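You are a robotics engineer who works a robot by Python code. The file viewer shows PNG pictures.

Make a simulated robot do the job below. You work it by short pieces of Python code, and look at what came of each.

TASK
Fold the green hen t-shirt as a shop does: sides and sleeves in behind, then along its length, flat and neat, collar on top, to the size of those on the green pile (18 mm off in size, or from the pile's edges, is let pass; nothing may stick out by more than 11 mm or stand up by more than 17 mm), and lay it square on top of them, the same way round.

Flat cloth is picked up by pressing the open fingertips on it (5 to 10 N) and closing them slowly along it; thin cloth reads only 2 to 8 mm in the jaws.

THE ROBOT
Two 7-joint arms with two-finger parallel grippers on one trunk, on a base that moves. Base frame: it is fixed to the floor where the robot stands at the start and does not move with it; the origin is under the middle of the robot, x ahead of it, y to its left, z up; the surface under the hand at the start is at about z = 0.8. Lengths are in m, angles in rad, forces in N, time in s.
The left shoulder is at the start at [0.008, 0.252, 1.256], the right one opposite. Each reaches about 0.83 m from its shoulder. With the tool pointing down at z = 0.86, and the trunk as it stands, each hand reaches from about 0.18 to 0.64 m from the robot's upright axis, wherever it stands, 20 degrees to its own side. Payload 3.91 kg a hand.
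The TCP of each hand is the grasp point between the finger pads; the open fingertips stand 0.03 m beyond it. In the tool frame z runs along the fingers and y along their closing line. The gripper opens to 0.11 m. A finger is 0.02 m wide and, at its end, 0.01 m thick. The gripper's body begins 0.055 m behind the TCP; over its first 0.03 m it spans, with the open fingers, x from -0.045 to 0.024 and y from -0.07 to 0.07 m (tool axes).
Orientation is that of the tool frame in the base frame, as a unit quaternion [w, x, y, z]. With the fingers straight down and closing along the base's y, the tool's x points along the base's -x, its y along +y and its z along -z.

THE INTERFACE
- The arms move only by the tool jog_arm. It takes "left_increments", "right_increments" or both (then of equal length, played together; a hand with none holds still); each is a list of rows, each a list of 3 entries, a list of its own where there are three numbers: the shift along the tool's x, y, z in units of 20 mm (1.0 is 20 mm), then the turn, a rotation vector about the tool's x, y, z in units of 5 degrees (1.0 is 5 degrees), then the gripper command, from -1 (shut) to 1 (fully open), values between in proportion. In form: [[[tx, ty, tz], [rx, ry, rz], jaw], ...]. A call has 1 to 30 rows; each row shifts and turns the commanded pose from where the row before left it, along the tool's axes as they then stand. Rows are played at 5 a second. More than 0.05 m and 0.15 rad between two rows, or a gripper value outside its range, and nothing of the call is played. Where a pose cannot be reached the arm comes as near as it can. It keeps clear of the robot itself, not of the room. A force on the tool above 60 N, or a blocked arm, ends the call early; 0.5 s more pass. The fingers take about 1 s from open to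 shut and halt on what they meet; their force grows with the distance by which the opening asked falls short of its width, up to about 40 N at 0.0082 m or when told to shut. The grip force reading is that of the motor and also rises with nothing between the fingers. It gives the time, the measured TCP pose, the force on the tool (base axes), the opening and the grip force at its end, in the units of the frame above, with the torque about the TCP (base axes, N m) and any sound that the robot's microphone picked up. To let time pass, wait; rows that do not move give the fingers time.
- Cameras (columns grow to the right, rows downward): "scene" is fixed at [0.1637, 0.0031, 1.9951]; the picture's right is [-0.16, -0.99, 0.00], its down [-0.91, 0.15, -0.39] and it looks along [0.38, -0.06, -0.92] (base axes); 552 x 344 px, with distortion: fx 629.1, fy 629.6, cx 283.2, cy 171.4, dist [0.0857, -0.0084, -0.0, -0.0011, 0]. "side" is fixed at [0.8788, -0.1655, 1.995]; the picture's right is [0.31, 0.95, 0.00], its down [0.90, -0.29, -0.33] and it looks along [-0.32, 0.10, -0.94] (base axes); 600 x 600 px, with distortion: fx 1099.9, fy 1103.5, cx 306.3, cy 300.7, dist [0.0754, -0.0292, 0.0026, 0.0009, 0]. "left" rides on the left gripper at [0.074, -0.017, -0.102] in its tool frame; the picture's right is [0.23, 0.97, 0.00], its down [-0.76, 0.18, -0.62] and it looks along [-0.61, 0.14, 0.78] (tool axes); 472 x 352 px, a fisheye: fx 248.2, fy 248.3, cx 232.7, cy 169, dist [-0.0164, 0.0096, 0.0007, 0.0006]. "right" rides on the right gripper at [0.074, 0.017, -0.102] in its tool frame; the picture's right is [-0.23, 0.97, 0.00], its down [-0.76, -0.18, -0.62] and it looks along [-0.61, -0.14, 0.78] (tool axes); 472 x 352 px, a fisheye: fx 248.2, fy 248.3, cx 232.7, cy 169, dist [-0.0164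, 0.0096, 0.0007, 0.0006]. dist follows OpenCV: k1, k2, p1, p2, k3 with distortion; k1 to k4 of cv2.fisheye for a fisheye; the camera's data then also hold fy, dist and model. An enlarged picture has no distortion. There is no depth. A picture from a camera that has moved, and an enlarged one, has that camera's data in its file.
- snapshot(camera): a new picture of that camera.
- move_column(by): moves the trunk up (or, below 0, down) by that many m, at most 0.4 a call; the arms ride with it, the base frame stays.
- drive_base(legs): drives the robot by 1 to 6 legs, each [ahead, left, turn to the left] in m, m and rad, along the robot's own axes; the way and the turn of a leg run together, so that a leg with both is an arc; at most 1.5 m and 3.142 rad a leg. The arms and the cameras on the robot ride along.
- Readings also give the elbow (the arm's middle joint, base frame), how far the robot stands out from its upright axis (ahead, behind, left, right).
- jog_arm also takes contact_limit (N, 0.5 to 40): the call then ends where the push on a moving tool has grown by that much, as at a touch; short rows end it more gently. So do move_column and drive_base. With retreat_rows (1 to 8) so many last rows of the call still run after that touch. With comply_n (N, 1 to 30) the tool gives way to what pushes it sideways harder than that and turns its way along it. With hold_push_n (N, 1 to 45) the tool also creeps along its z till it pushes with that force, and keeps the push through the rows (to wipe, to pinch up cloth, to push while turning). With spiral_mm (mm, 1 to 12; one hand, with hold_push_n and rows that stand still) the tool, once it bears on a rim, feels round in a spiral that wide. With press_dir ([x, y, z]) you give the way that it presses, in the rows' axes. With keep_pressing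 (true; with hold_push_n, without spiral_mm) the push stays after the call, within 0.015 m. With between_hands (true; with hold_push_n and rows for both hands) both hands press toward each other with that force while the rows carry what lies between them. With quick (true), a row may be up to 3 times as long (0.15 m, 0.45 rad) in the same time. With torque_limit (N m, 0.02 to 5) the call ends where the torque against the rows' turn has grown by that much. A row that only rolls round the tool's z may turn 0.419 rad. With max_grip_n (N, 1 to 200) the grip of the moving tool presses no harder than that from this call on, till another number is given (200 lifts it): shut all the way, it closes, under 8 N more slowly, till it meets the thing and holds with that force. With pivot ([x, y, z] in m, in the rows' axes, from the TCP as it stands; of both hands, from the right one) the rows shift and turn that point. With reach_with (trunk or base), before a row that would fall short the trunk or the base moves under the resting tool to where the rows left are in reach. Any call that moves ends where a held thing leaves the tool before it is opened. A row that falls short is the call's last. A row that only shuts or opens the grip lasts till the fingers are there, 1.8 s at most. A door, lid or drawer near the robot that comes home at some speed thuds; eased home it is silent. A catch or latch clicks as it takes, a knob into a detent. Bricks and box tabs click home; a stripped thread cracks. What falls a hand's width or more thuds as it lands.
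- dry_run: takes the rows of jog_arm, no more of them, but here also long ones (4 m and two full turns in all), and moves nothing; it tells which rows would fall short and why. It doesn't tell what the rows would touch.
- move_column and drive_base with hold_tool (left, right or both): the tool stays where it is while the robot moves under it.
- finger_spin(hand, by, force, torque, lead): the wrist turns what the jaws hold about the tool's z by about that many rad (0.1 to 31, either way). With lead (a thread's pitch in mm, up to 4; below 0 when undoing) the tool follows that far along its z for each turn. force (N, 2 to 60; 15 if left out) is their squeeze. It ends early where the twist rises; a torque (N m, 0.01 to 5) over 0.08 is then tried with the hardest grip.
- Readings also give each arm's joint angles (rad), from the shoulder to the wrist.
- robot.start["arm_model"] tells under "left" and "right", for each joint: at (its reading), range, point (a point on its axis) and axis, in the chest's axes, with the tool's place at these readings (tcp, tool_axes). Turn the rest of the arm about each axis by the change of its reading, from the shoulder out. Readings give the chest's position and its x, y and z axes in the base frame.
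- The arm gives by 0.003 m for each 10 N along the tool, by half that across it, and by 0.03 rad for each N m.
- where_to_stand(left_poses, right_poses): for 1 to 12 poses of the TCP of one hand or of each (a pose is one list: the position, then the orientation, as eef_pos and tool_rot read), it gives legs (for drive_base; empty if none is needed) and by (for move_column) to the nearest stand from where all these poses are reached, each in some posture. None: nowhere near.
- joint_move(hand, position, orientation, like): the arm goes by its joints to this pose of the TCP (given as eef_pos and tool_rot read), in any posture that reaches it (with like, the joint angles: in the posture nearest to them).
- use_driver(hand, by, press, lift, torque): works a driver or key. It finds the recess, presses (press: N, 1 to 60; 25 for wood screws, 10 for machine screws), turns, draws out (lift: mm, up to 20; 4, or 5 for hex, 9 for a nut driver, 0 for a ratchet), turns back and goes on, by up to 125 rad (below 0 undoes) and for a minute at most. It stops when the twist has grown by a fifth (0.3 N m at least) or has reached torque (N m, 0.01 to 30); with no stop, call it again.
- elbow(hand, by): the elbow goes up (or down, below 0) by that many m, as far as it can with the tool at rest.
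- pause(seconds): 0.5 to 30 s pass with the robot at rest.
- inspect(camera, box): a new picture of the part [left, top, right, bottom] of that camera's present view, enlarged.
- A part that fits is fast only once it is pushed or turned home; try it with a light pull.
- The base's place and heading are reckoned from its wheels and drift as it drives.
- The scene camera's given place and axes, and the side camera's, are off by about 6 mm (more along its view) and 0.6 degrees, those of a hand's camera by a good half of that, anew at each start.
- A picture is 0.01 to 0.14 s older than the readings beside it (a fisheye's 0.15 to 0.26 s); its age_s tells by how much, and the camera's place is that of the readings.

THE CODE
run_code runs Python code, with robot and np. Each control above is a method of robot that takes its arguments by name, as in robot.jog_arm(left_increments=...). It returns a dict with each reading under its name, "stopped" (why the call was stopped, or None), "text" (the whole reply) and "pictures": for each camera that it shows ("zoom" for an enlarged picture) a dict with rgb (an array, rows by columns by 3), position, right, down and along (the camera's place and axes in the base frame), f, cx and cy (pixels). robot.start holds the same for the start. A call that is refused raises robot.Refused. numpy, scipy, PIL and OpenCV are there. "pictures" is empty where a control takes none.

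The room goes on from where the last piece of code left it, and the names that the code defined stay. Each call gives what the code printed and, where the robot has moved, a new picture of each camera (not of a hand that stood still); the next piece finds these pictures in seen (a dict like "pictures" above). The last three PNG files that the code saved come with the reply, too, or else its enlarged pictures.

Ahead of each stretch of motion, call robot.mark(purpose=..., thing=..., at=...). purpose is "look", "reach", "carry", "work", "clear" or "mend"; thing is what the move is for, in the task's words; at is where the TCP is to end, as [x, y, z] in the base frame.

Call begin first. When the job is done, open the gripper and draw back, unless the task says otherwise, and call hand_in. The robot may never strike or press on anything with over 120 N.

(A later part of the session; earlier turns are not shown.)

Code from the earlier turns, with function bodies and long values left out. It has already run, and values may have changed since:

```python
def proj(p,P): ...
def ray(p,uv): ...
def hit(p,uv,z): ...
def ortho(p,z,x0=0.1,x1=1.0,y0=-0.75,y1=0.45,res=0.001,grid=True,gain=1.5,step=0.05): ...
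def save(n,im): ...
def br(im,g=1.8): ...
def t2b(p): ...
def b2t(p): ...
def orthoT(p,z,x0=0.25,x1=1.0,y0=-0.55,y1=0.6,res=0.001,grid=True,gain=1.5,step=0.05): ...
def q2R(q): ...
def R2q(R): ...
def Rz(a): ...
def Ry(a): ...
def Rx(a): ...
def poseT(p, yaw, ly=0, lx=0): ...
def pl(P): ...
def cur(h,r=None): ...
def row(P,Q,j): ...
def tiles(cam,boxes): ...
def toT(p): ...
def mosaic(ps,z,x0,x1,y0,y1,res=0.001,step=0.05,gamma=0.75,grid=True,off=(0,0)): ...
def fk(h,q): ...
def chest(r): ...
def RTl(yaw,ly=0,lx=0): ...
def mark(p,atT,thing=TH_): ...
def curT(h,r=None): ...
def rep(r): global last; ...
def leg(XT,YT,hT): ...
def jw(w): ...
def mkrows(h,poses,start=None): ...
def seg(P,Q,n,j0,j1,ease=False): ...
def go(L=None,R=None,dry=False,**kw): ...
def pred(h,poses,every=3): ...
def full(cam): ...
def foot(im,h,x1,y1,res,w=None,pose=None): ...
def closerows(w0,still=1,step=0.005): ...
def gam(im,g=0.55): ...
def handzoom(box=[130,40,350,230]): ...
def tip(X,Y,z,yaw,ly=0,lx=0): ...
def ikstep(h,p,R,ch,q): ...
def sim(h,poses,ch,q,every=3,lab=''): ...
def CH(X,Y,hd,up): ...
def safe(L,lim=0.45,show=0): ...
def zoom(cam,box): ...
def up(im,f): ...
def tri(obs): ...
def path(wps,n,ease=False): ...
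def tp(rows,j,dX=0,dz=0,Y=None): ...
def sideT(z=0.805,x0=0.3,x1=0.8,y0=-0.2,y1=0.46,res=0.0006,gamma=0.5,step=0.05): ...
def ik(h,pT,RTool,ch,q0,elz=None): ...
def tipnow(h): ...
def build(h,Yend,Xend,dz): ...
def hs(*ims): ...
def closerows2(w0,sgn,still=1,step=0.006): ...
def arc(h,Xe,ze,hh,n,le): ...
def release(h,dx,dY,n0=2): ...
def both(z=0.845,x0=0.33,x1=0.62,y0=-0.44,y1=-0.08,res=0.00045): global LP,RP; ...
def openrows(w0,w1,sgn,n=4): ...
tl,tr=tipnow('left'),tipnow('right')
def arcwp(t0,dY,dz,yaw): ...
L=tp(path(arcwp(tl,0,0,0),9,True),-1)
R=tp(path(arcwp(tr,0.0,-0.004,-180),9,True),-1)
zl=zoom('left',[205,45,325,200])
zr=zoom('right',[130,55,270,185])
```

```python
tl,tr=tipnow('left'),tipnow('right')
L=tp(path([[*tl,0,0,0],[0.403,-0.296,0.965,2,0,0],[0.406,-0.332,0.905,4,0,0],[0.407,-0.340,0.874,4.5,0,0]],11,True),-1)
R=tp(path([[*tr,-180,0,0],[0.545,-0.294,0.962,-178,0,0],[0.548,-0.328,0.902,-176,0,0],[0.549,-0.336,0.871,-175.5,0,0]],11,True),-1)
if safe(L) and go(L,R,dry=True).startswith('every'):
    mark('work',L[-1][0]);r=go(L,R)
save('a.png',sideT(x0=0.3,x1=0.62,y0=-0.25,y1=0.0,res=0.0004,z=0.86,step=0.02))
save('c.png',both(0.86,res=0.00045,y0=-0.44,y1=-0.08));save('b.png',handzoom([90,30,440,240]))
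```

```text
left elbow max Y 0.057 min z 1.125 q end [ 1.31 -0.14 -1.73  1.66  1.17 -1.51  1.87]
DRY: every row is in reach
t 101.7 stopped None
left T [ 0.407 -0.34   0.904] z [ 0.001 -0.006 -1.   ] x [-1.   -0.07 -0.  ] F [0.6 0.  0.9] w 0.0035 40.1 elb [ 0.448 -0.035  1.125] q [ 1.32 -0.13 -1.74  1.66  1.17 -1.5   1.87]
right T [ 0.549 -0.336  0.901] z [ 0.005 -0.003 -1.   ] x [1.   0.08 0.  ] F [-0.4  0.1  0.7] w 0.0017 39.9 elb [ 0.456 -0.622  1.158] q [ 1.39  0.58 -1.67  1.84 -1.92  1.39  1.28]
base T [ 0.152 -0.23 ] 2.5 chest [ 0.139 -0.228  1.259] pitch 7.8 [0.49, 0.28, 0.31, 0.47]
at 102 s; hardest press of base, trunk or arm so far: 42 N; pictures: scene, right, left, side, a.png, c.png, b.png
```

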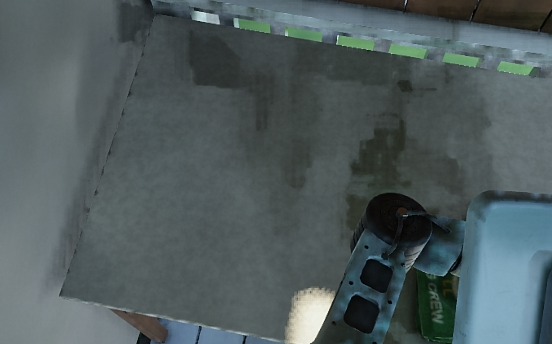

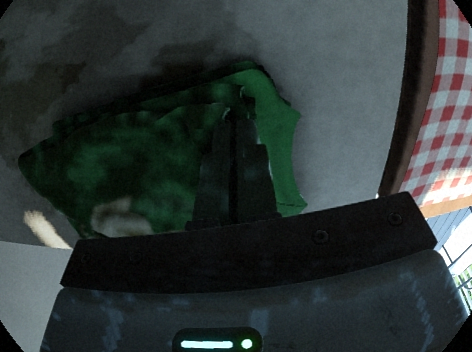

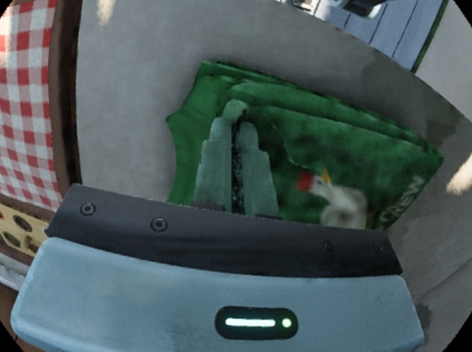

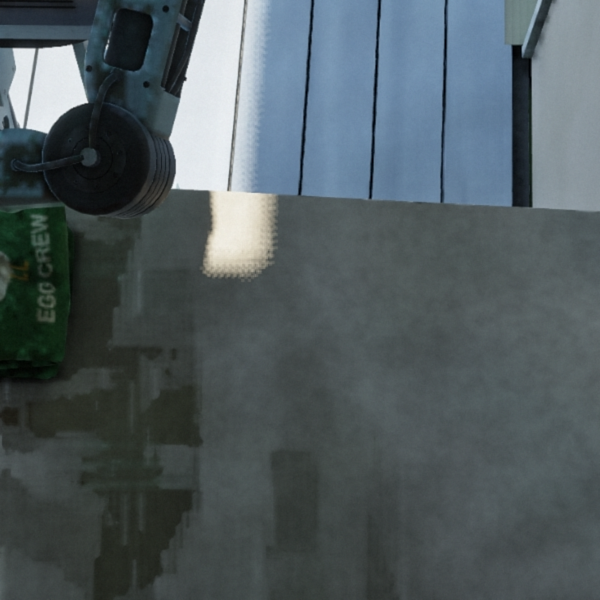

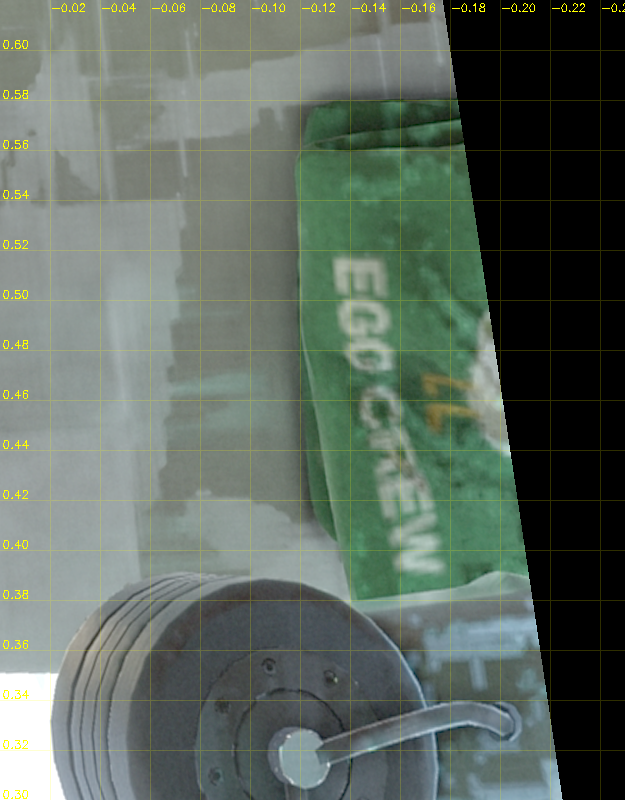

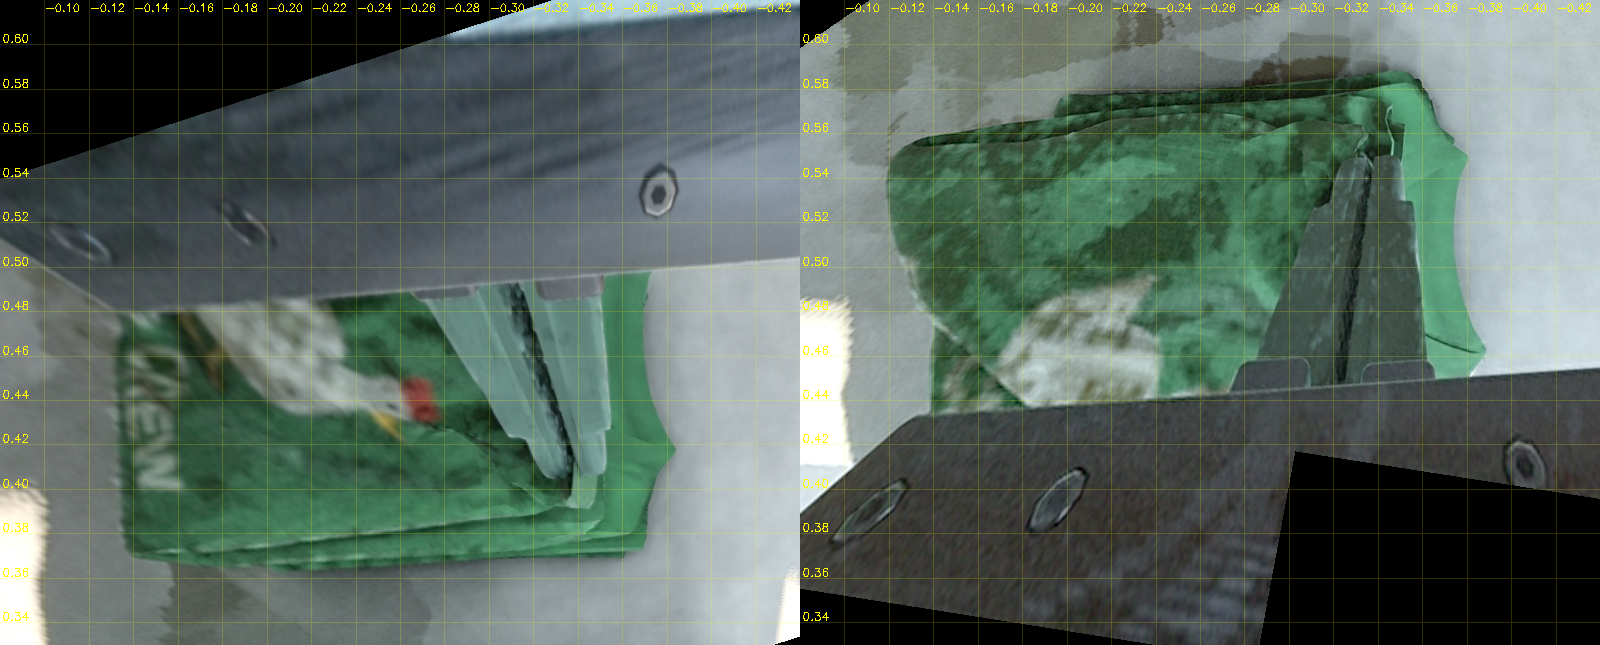

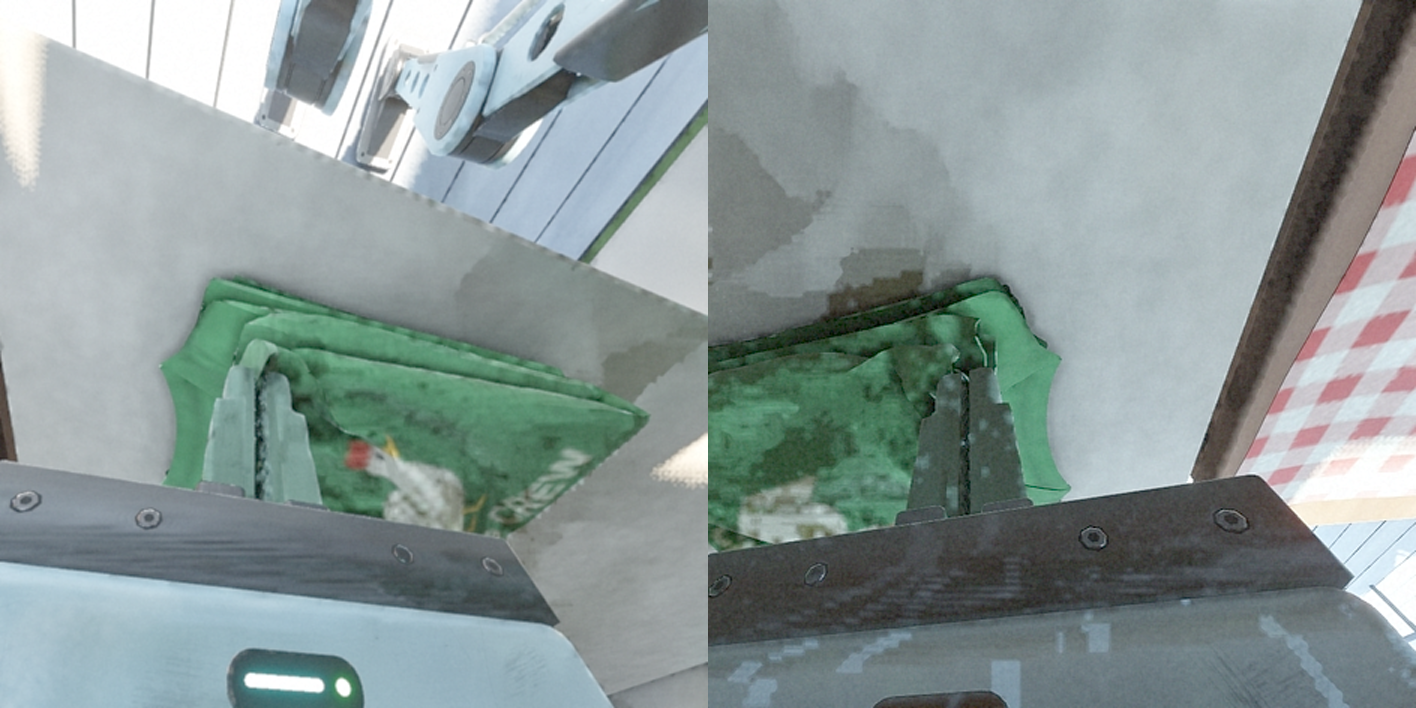

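```python
tl,tr=tipnow('left'),tipnow('right')
def X_(Y): return 0.407+(Y+0.34)*(-0.072)
wl=[[-0.29,0.94],[-0.22,1.0],[-0.14,1.04],[-0.075,1.04]]
L=tp(path([[*tl,4.5,0,0]]+[[X_(y),y,z,4.5,0,0] for y,z in wl],12,True),-1)
R=tp(path([[*tr,-175.5,0,0]]+[[X_(y)+0.143,y+0.002,z+0.012,-175.5,0,0] for y,z in wl],12,True),-1)
wl2=[[-0.075,1.04],[-0.11,1.038],[-0.137,1.028],[-0.175,1.003]]
L+=tp(path([[X_(y),y,z,4.5,0,0] for y,z in wl2],7,True),-1)
R+=tp(path([[X_(y)+0.143,y+dy,z+0.012,-175.5,0,0] for (y,z),dy in zip(wl2,[0.002,0.002,0.001,-0.002])],7,True),-1)
if safe(L) and go(L,R,dry=True).startswith('every'):
    mark('mend',L[-1][0]);r=go(L,R)
save('a.png',sideT(x0=0.3,x1=0.62,y0=-0.25,y1=0.0,res=0.0004,z=0.85,step=0.02))
save('c.png',both(0.85,res=0.0005,y0=-0.44,y1=-0.06));save('b.png',handzoom([100,0,400,240]))
```

```text
left elbow max Y 0.23 min z 1.132 q end [ 1.51  0.35 -1.52  2.29  1.42 -1.68  1.96]
DRY: every row is in reach
t 106.0 stopped None
left T [ 0.394 -0.176  1.033] z [ 0.001  0.004 -1.   ] x [-1.   -0.08 -0.  ] F [ 0.7 -0.3  0.3] w 0.0034 40.3 elb [0.458 0.123 1.187] q [ 1.49  0.34 -1.5   2.29  1.41 -1.71  1.96]
right T [ 0.539 -0.178  1.046] z [-0.005  0.005 -1.   ] x [ 1.    0.08 -0.  ] F [-0.7  0.3  0.1] w 0.0017 39.7 elb [ 0.504 -0.486  1.225] q [ 1.61  0.16 -1.52  1.66 -1.66  1.61  1.47]
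base T [ 0.152 -0.23 ] 2.5 chest [ 0.139 -0.228  1.259] pitch 7.7 [0.49, 0.28, 0.4, 0.33]
at 106 s; hardest press of base, trunk or arm so far: 42 N; pictures: scene, right, left, side, a.png, c.png, b.png
```

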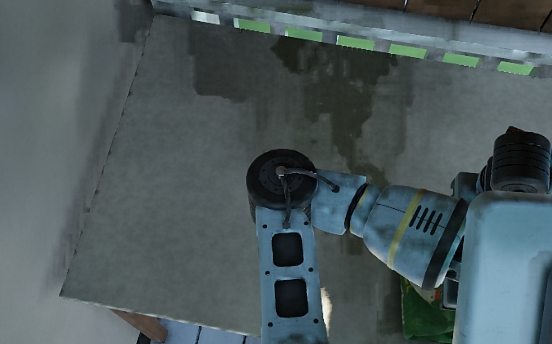

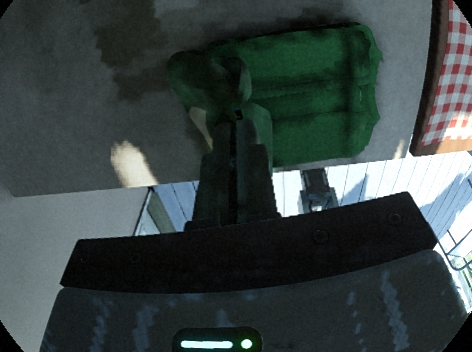

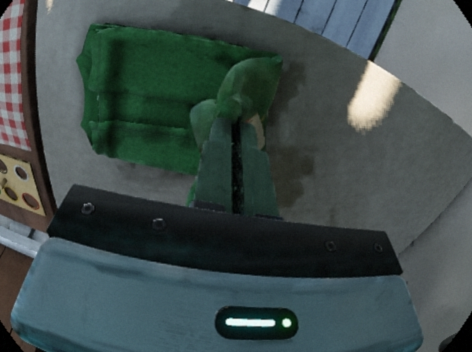

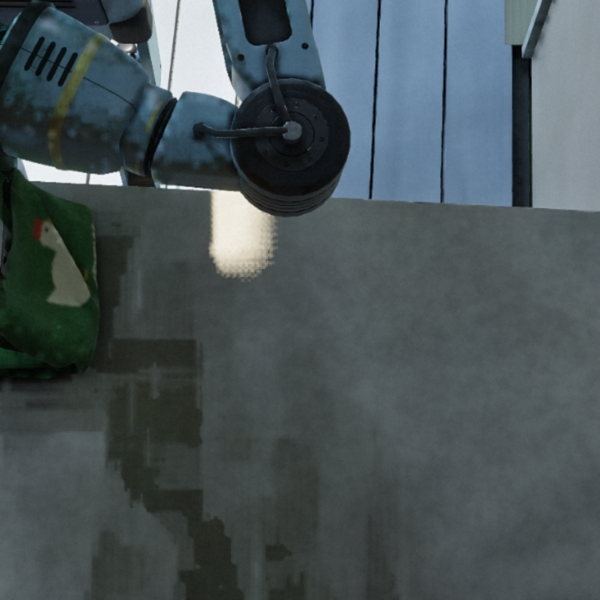

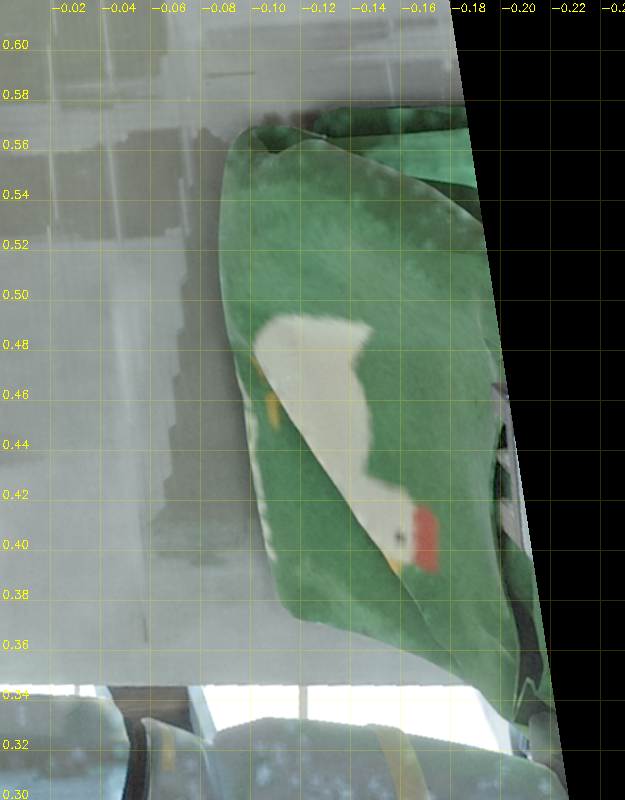

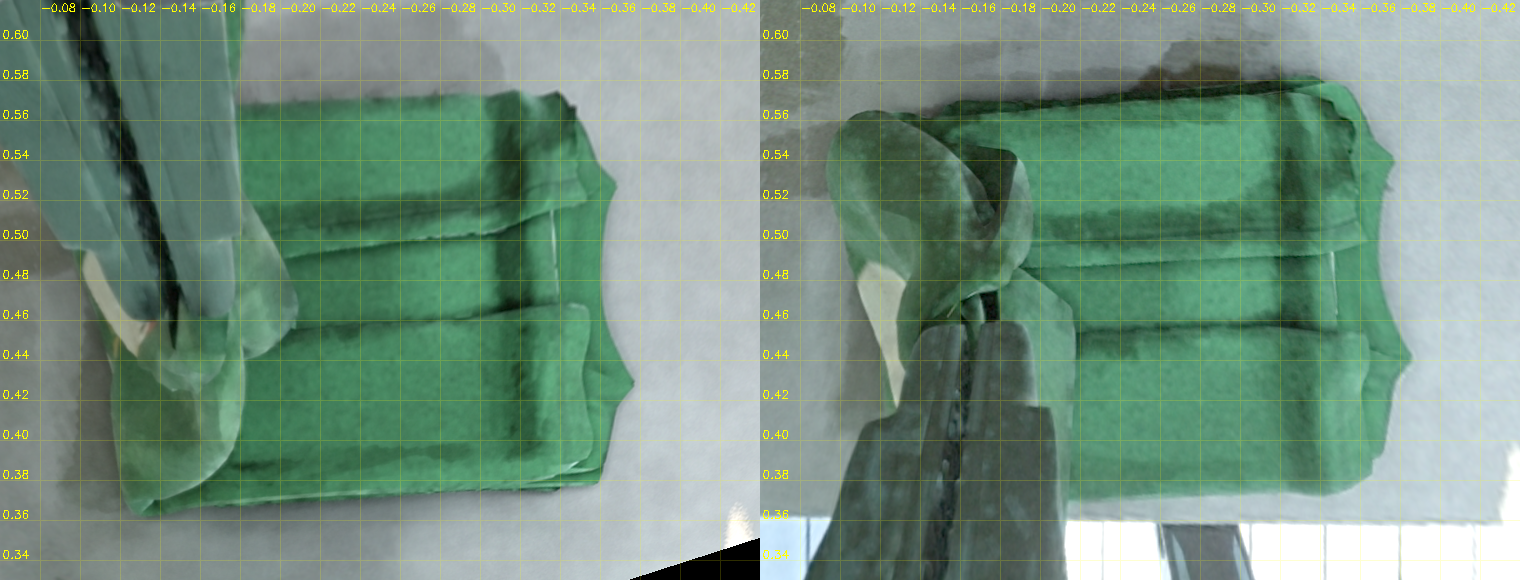

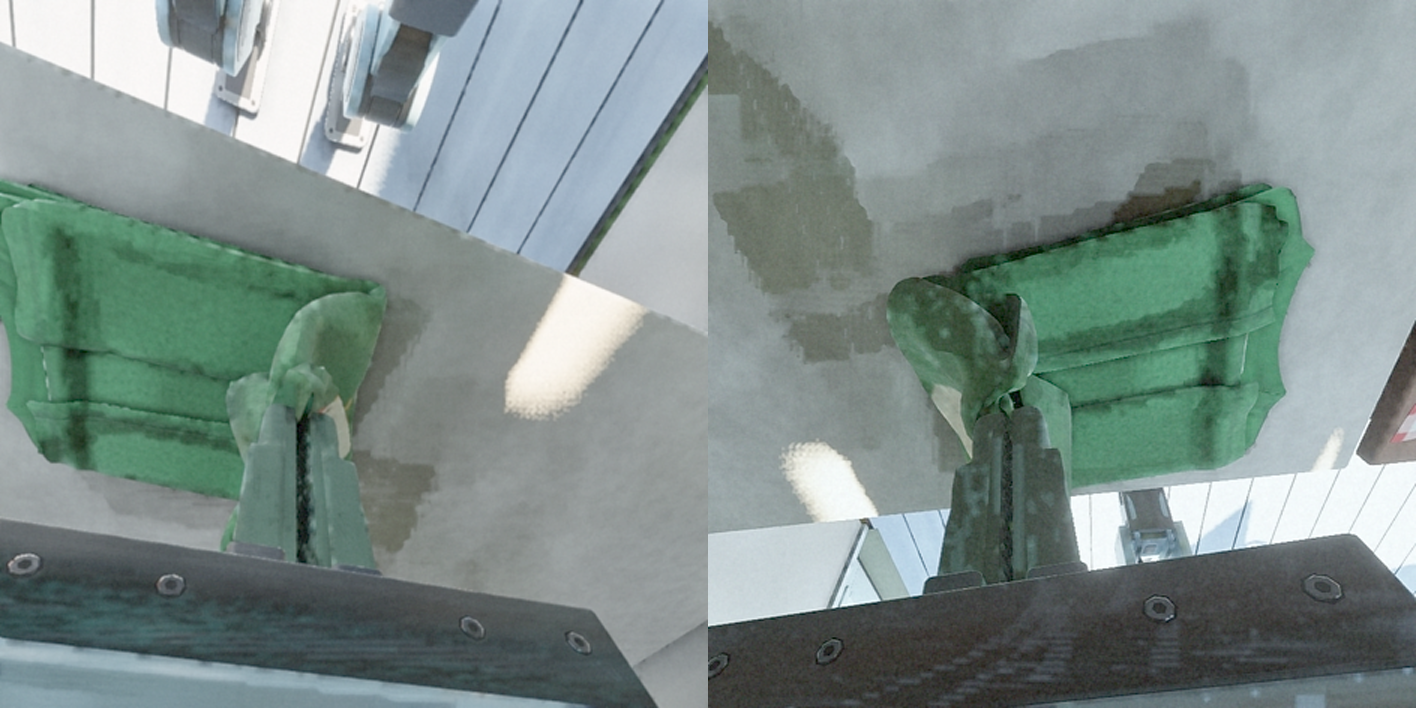

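```python
tl,tr=tipnow('left'),tipnow('right')
wl=[[-0.24,0.948],[-0.285,0.895],[-0.303,0.873]]
L=tp(path([[*tl,4.5,0,0]]+[[X_(y),y,z,4.5,0,0] for y,z in wl],10,True),-1)
R=tp(path([[*tr,-175.5,0,0]]+[[X_(y)+0.145,y+dy,z+dz,-175.5,0,0] for (y,z),dy,dz in zip(wl,[-0.01,-0.016,-0.018],[0.008,0.002,-0.002])],10,True),-1)
if safe(L) and go(L,R,dry=True).startswith('every'):
    mark('work',L[-1][0]);r=go(L,R)
save('a.png',sideT(x0=0.3,x1=0.62,y0=-0.25,y1=0.0,res=0.0004,z=0.86,step=0.02))
save('c.png',both(0.86,res=0.00045,y0=-0.44,y1=-0.08));save('b.png',handzoom([90,30,440,240]))
```

```text
left elbow max Y 0.115 min z 1.118 q end [ 1.3  -0.03 -1.73  1.79  1.13 -1.53  1.89]
DRY: every row is in reach
t 108.9 stopped None
left T [ 0.405 -0.302  0.903] z [-0.001  0.006 -1.   ] x [-1.   -0.08  0.  ] F [1.4 0.4 0.5] w 0.0035 39.5 elb [0.449 0.001 1.118] q [ 1.3  -0.03 -1.72  1.79  1.13 -1.54  1.89]
right T [ 0.549 -0.32   0.901] z [ 0.003 -0.003 -1.   ] x [1.   0.08 0.  ] F [-1.2  0.4 -0.1] w 0.0017 39.4 elb [ 0.463 -0.609  1.159] q [ 1.4   0.53 -1.68  1.81 -1.91  1.38  1.3 ]
base T [ 0.152 -0.23 ] 2.5 chest [ 0.139 -0.228  1.259] pitch 7.7 [0.49, 0.28, 0.31, 0.46]
at 109 s; hardest press of base, trunk or arm so far: 42 N; pictures: scene, right, left, side, a.png, c.png, b.png
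```

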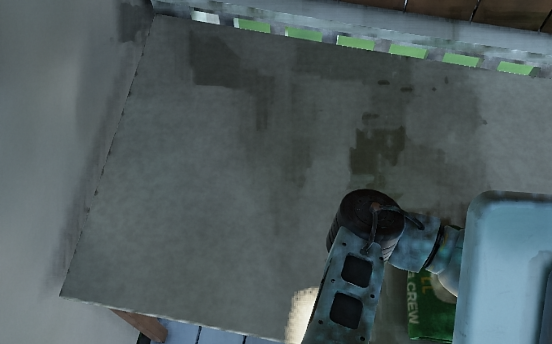

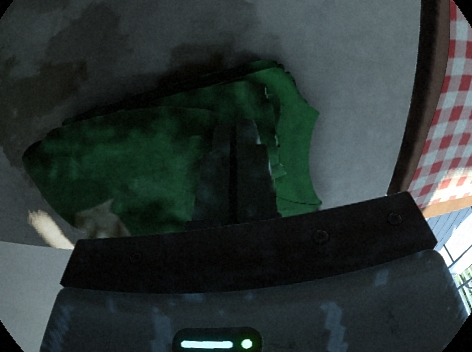

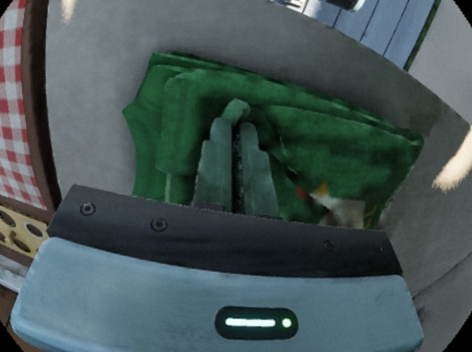

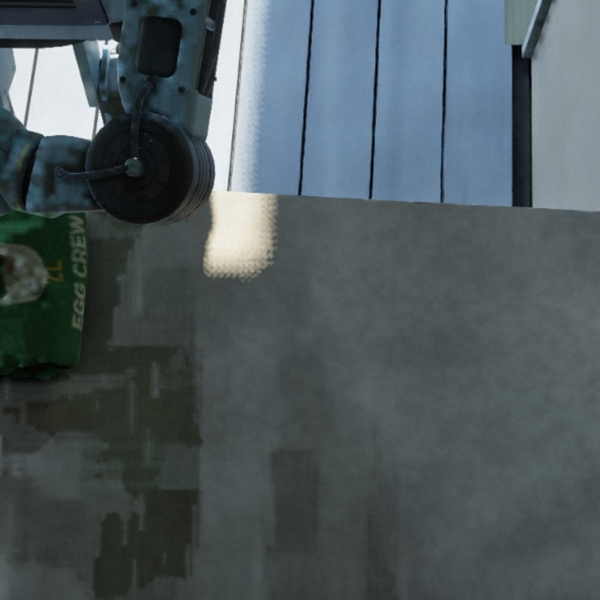

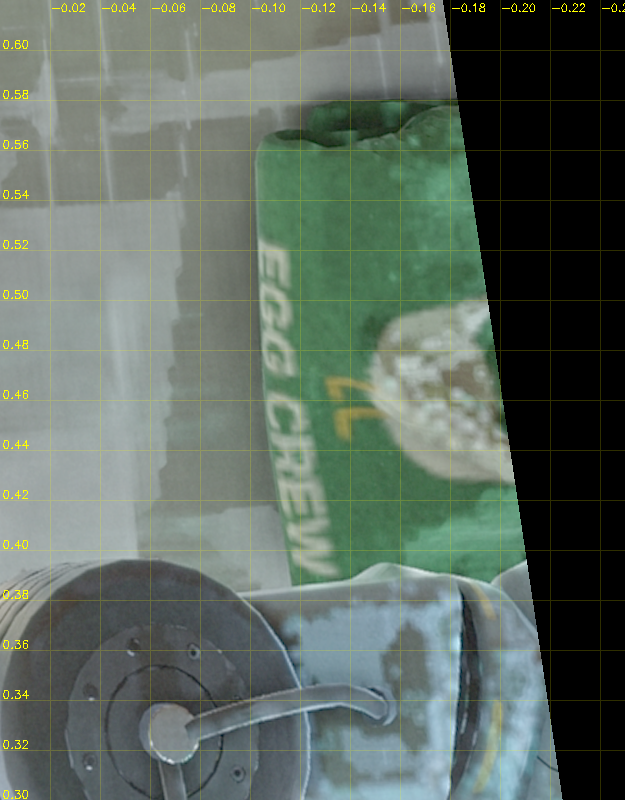

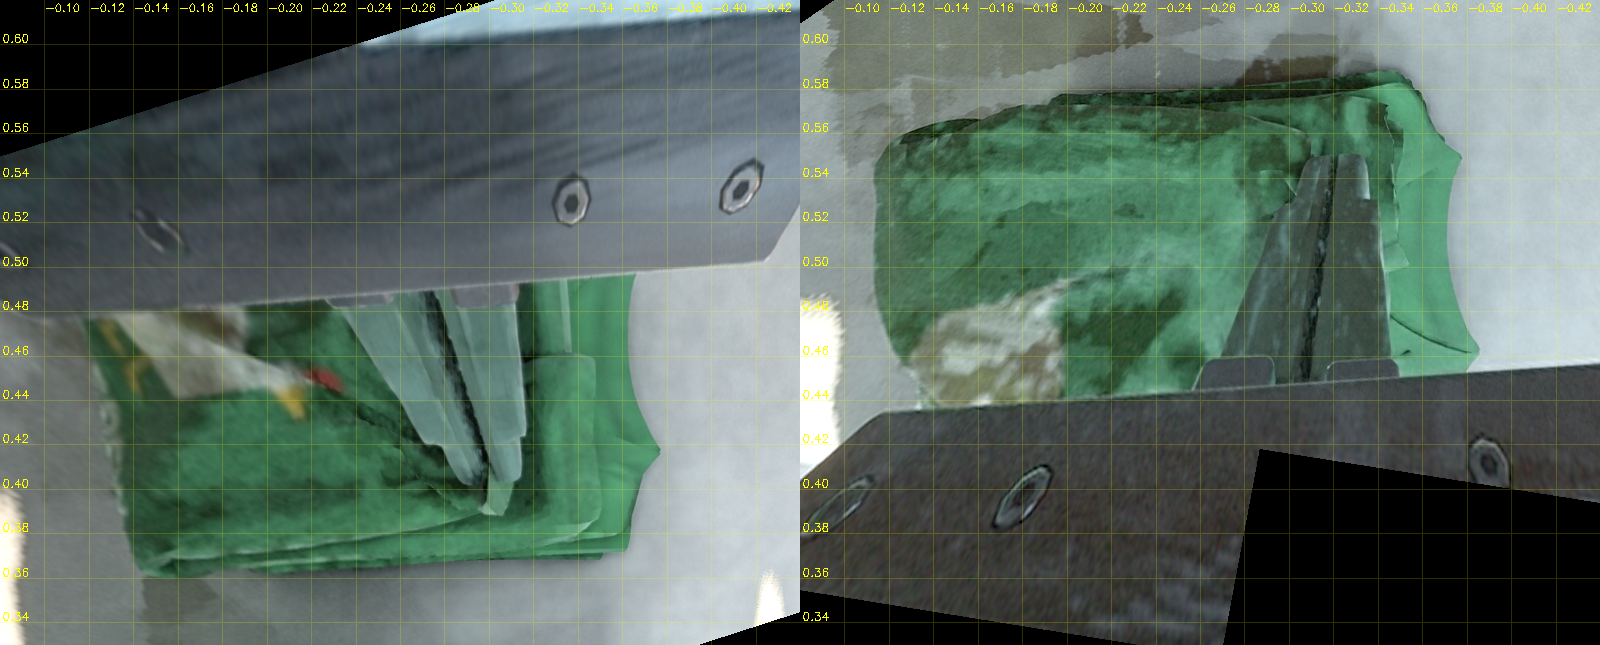

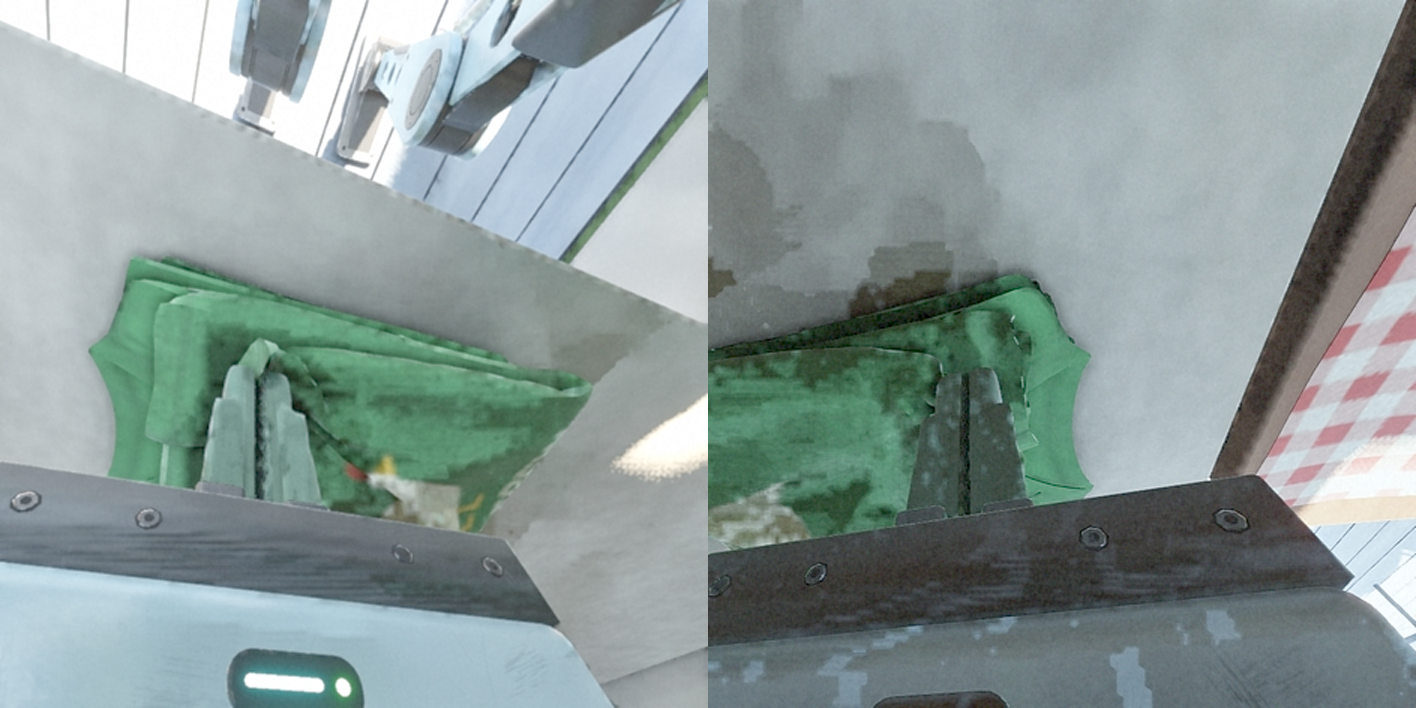

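```python
tl,tr=tipnow('left'),tipnow('right');W3=jw(0.026)
def rel(t,yaw,dX,dY):
    a=[t[0]+dX,t[1],t[2]-0.002,yaw,0,0]
    o=[(*tip(*a),-1),(*tip(*a),jw(0.015)),(*tip(*a),W3),(*tip(*a),W3)]
    return o+tp(path([a,[a[0],a[1]-0.004,0.905,yaw,0,0],[a[0],dY,0.935,yaw,0,0]],6,True),W3)
L=rel(tl,4.5,0.001,-0.328);R=rel(tr,-175.5,-0.002,-0.33)
if safe(L) and go(L,R,dry=True).startswith('every'):
    mark('clear',L[-1][0]);r=go(L,R)
save('a.png',sideT(x0=0.3,x1=0.62,y0=-0.25,y1=0.0,res=0.0004,z=0.86,step=0.02))
save('c.png',both(0.865,res=0.00045,y0=-0.44,y1=-0.08));save('b.png',handzoom([110,30,420,230]))
```

```text
left elbow max Y 0.002 min z 1.117 q end [ 1.38 -0.1  -1.62  1.78  1.24 -1.63  1.91]
DRY: every row is in reach
t 111.7 stopped None
left T [ 0.406 -0.328  0.965] z [ 0.001 -0.004 -1.   ] x [-1.   -0.08 -0.  ] F [0.4 0.  0. ] w 0.0255 0.0 elb [ 0.457 -0.023  1.144] q [ 1.37 -0.1  -1.61  1.79  1.23 -1.64  1.91]
right T [ 0.548 -0.33   0.965] z [-0.007  0.005 -1.   ] x [ 1.    0.08 -0.01] F [ 0.4 -0.1 -0.1] w 0.0257 0.0 elb [ 0.465 -0.625  1.193] q [ 1.5   0.59 -1.62  1.91 -1.79  1.47  1.31]
base T [ 0.152 -0.23 ] 2.5 chest [ 0.139 -0.228  1.259] pitch 7.8 [0.49, 0.28, 0.31, 0.47]
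at 112 s; hardest press of base, trunk or arm so far: 42 N; pictures: scene, right, left, side, a.png, c.png, b.png
```

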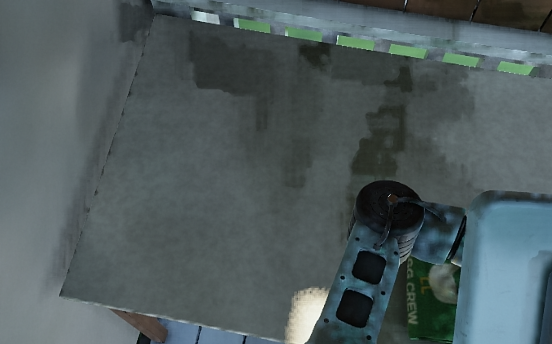

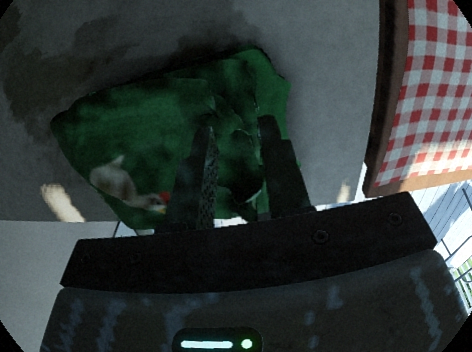

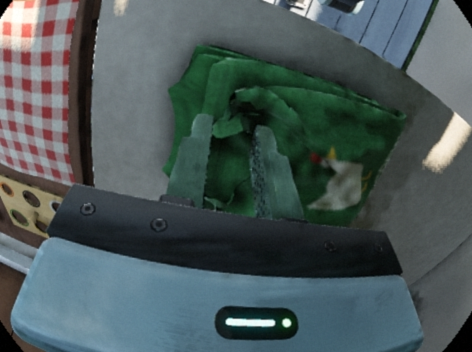

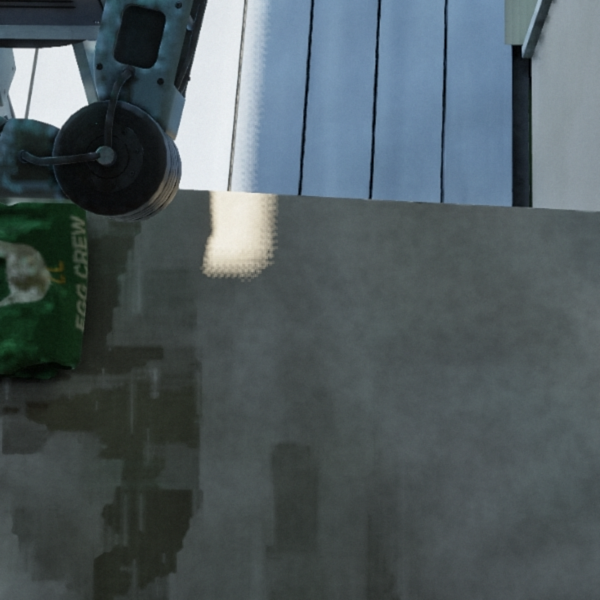

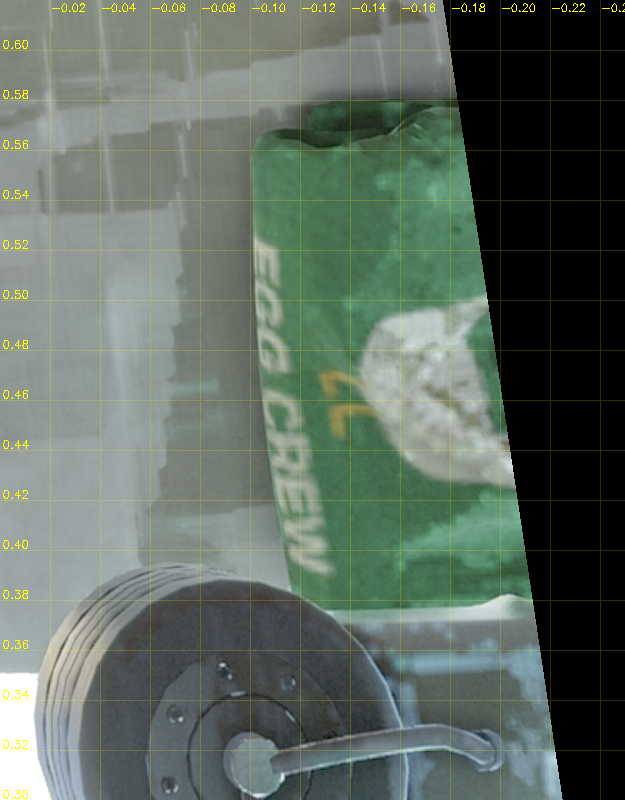

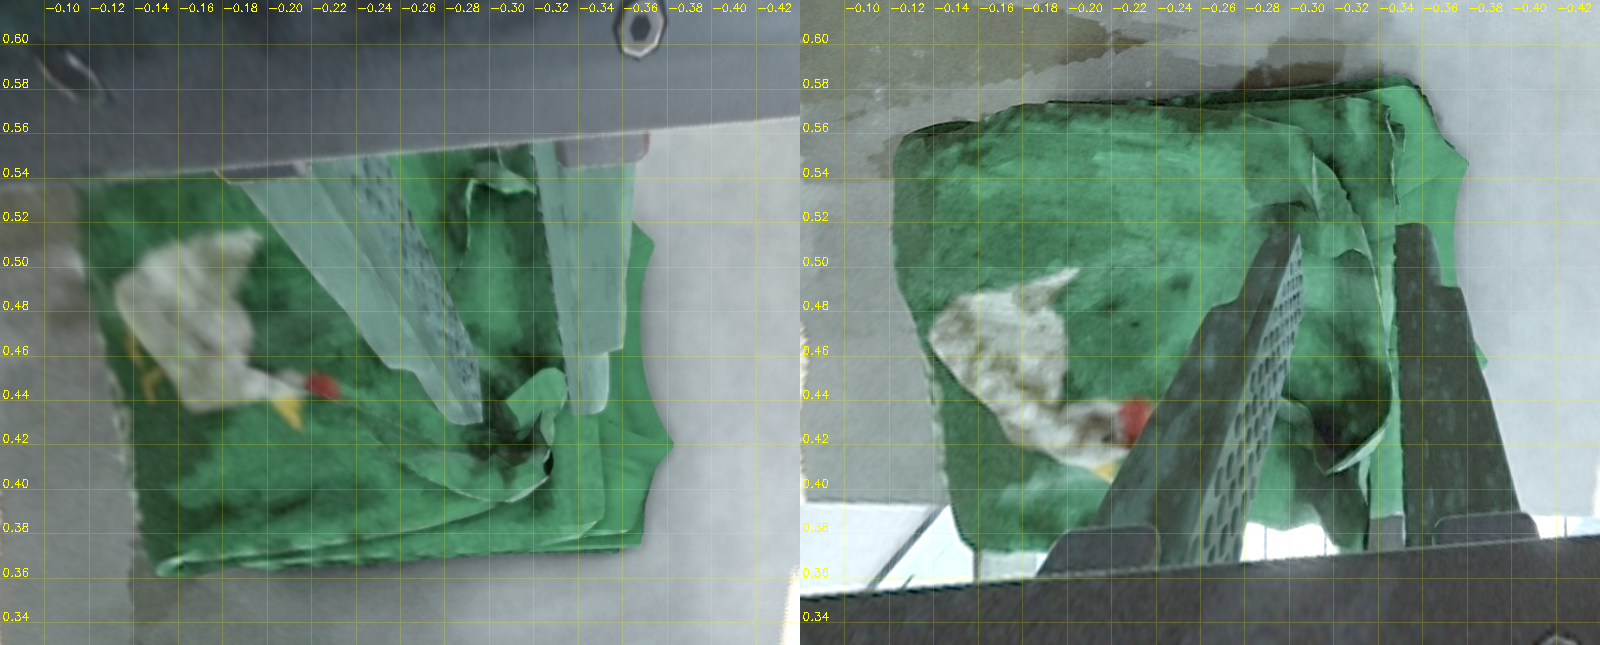

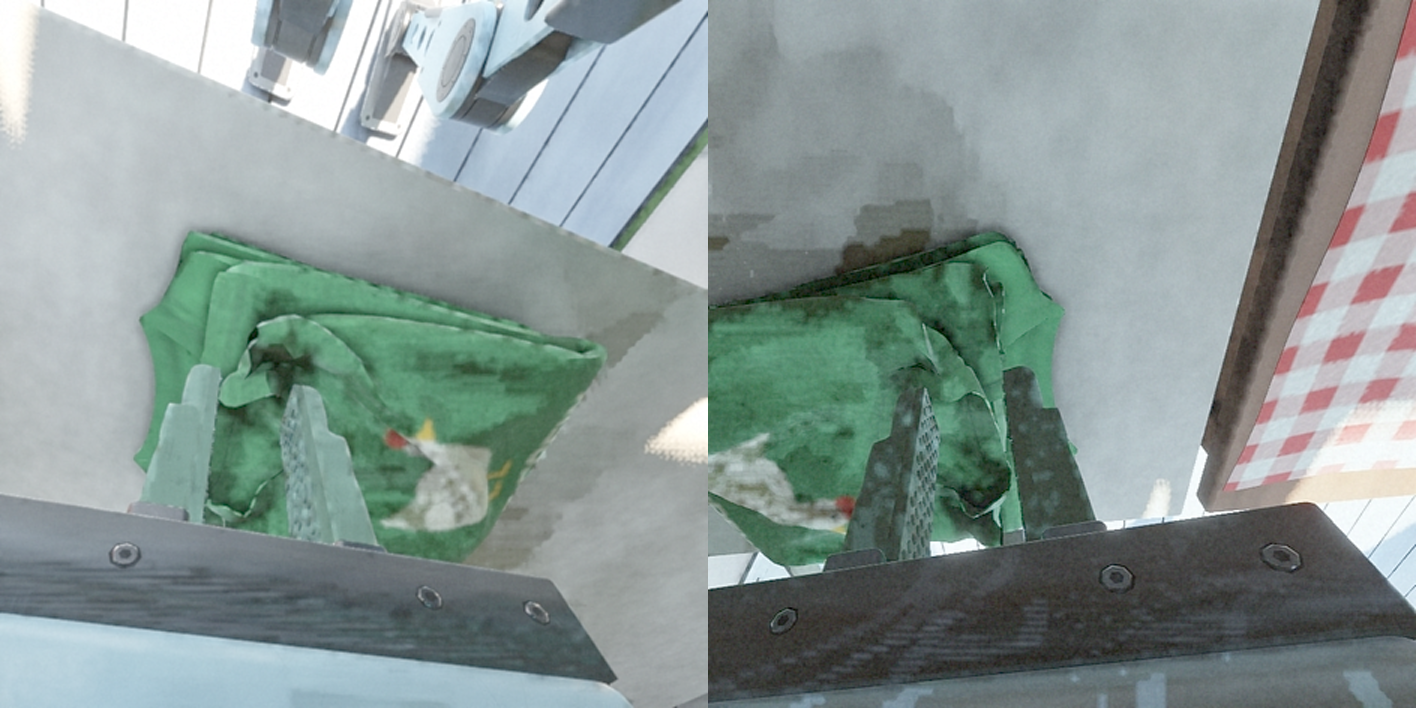

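```python
zl=zoom('left',[195,60,315,225]);zr=zoom('right',[190,50,300,225])
save('a.png',hs(up(gam(zl['rgb'],0.65),1.7),up(gam(zr['rgb'],0.5),1.7)))
zl2=zoom('left',[280,70,420,230]);zr2=zoom('right',[45,70,200,230])
save('b.png',hs(up(gam(zl2['rgb'],0.65),1.7),up(gam(zr2['rgb'],0.5),1.7)))
zs=zoom('side',[0,190,110,300]);zs2=zoom('side',[0,290,110,400])
save('c.png',hs(up(gam(zs['rgb'],0.6),1.3),up(gam(zs2['rgb'],0.6),1.3)))
```

```text
at 112 s; hardest press of base, trunk or arm so far: 42 N; pictures: a.png, b.png, c.png
```

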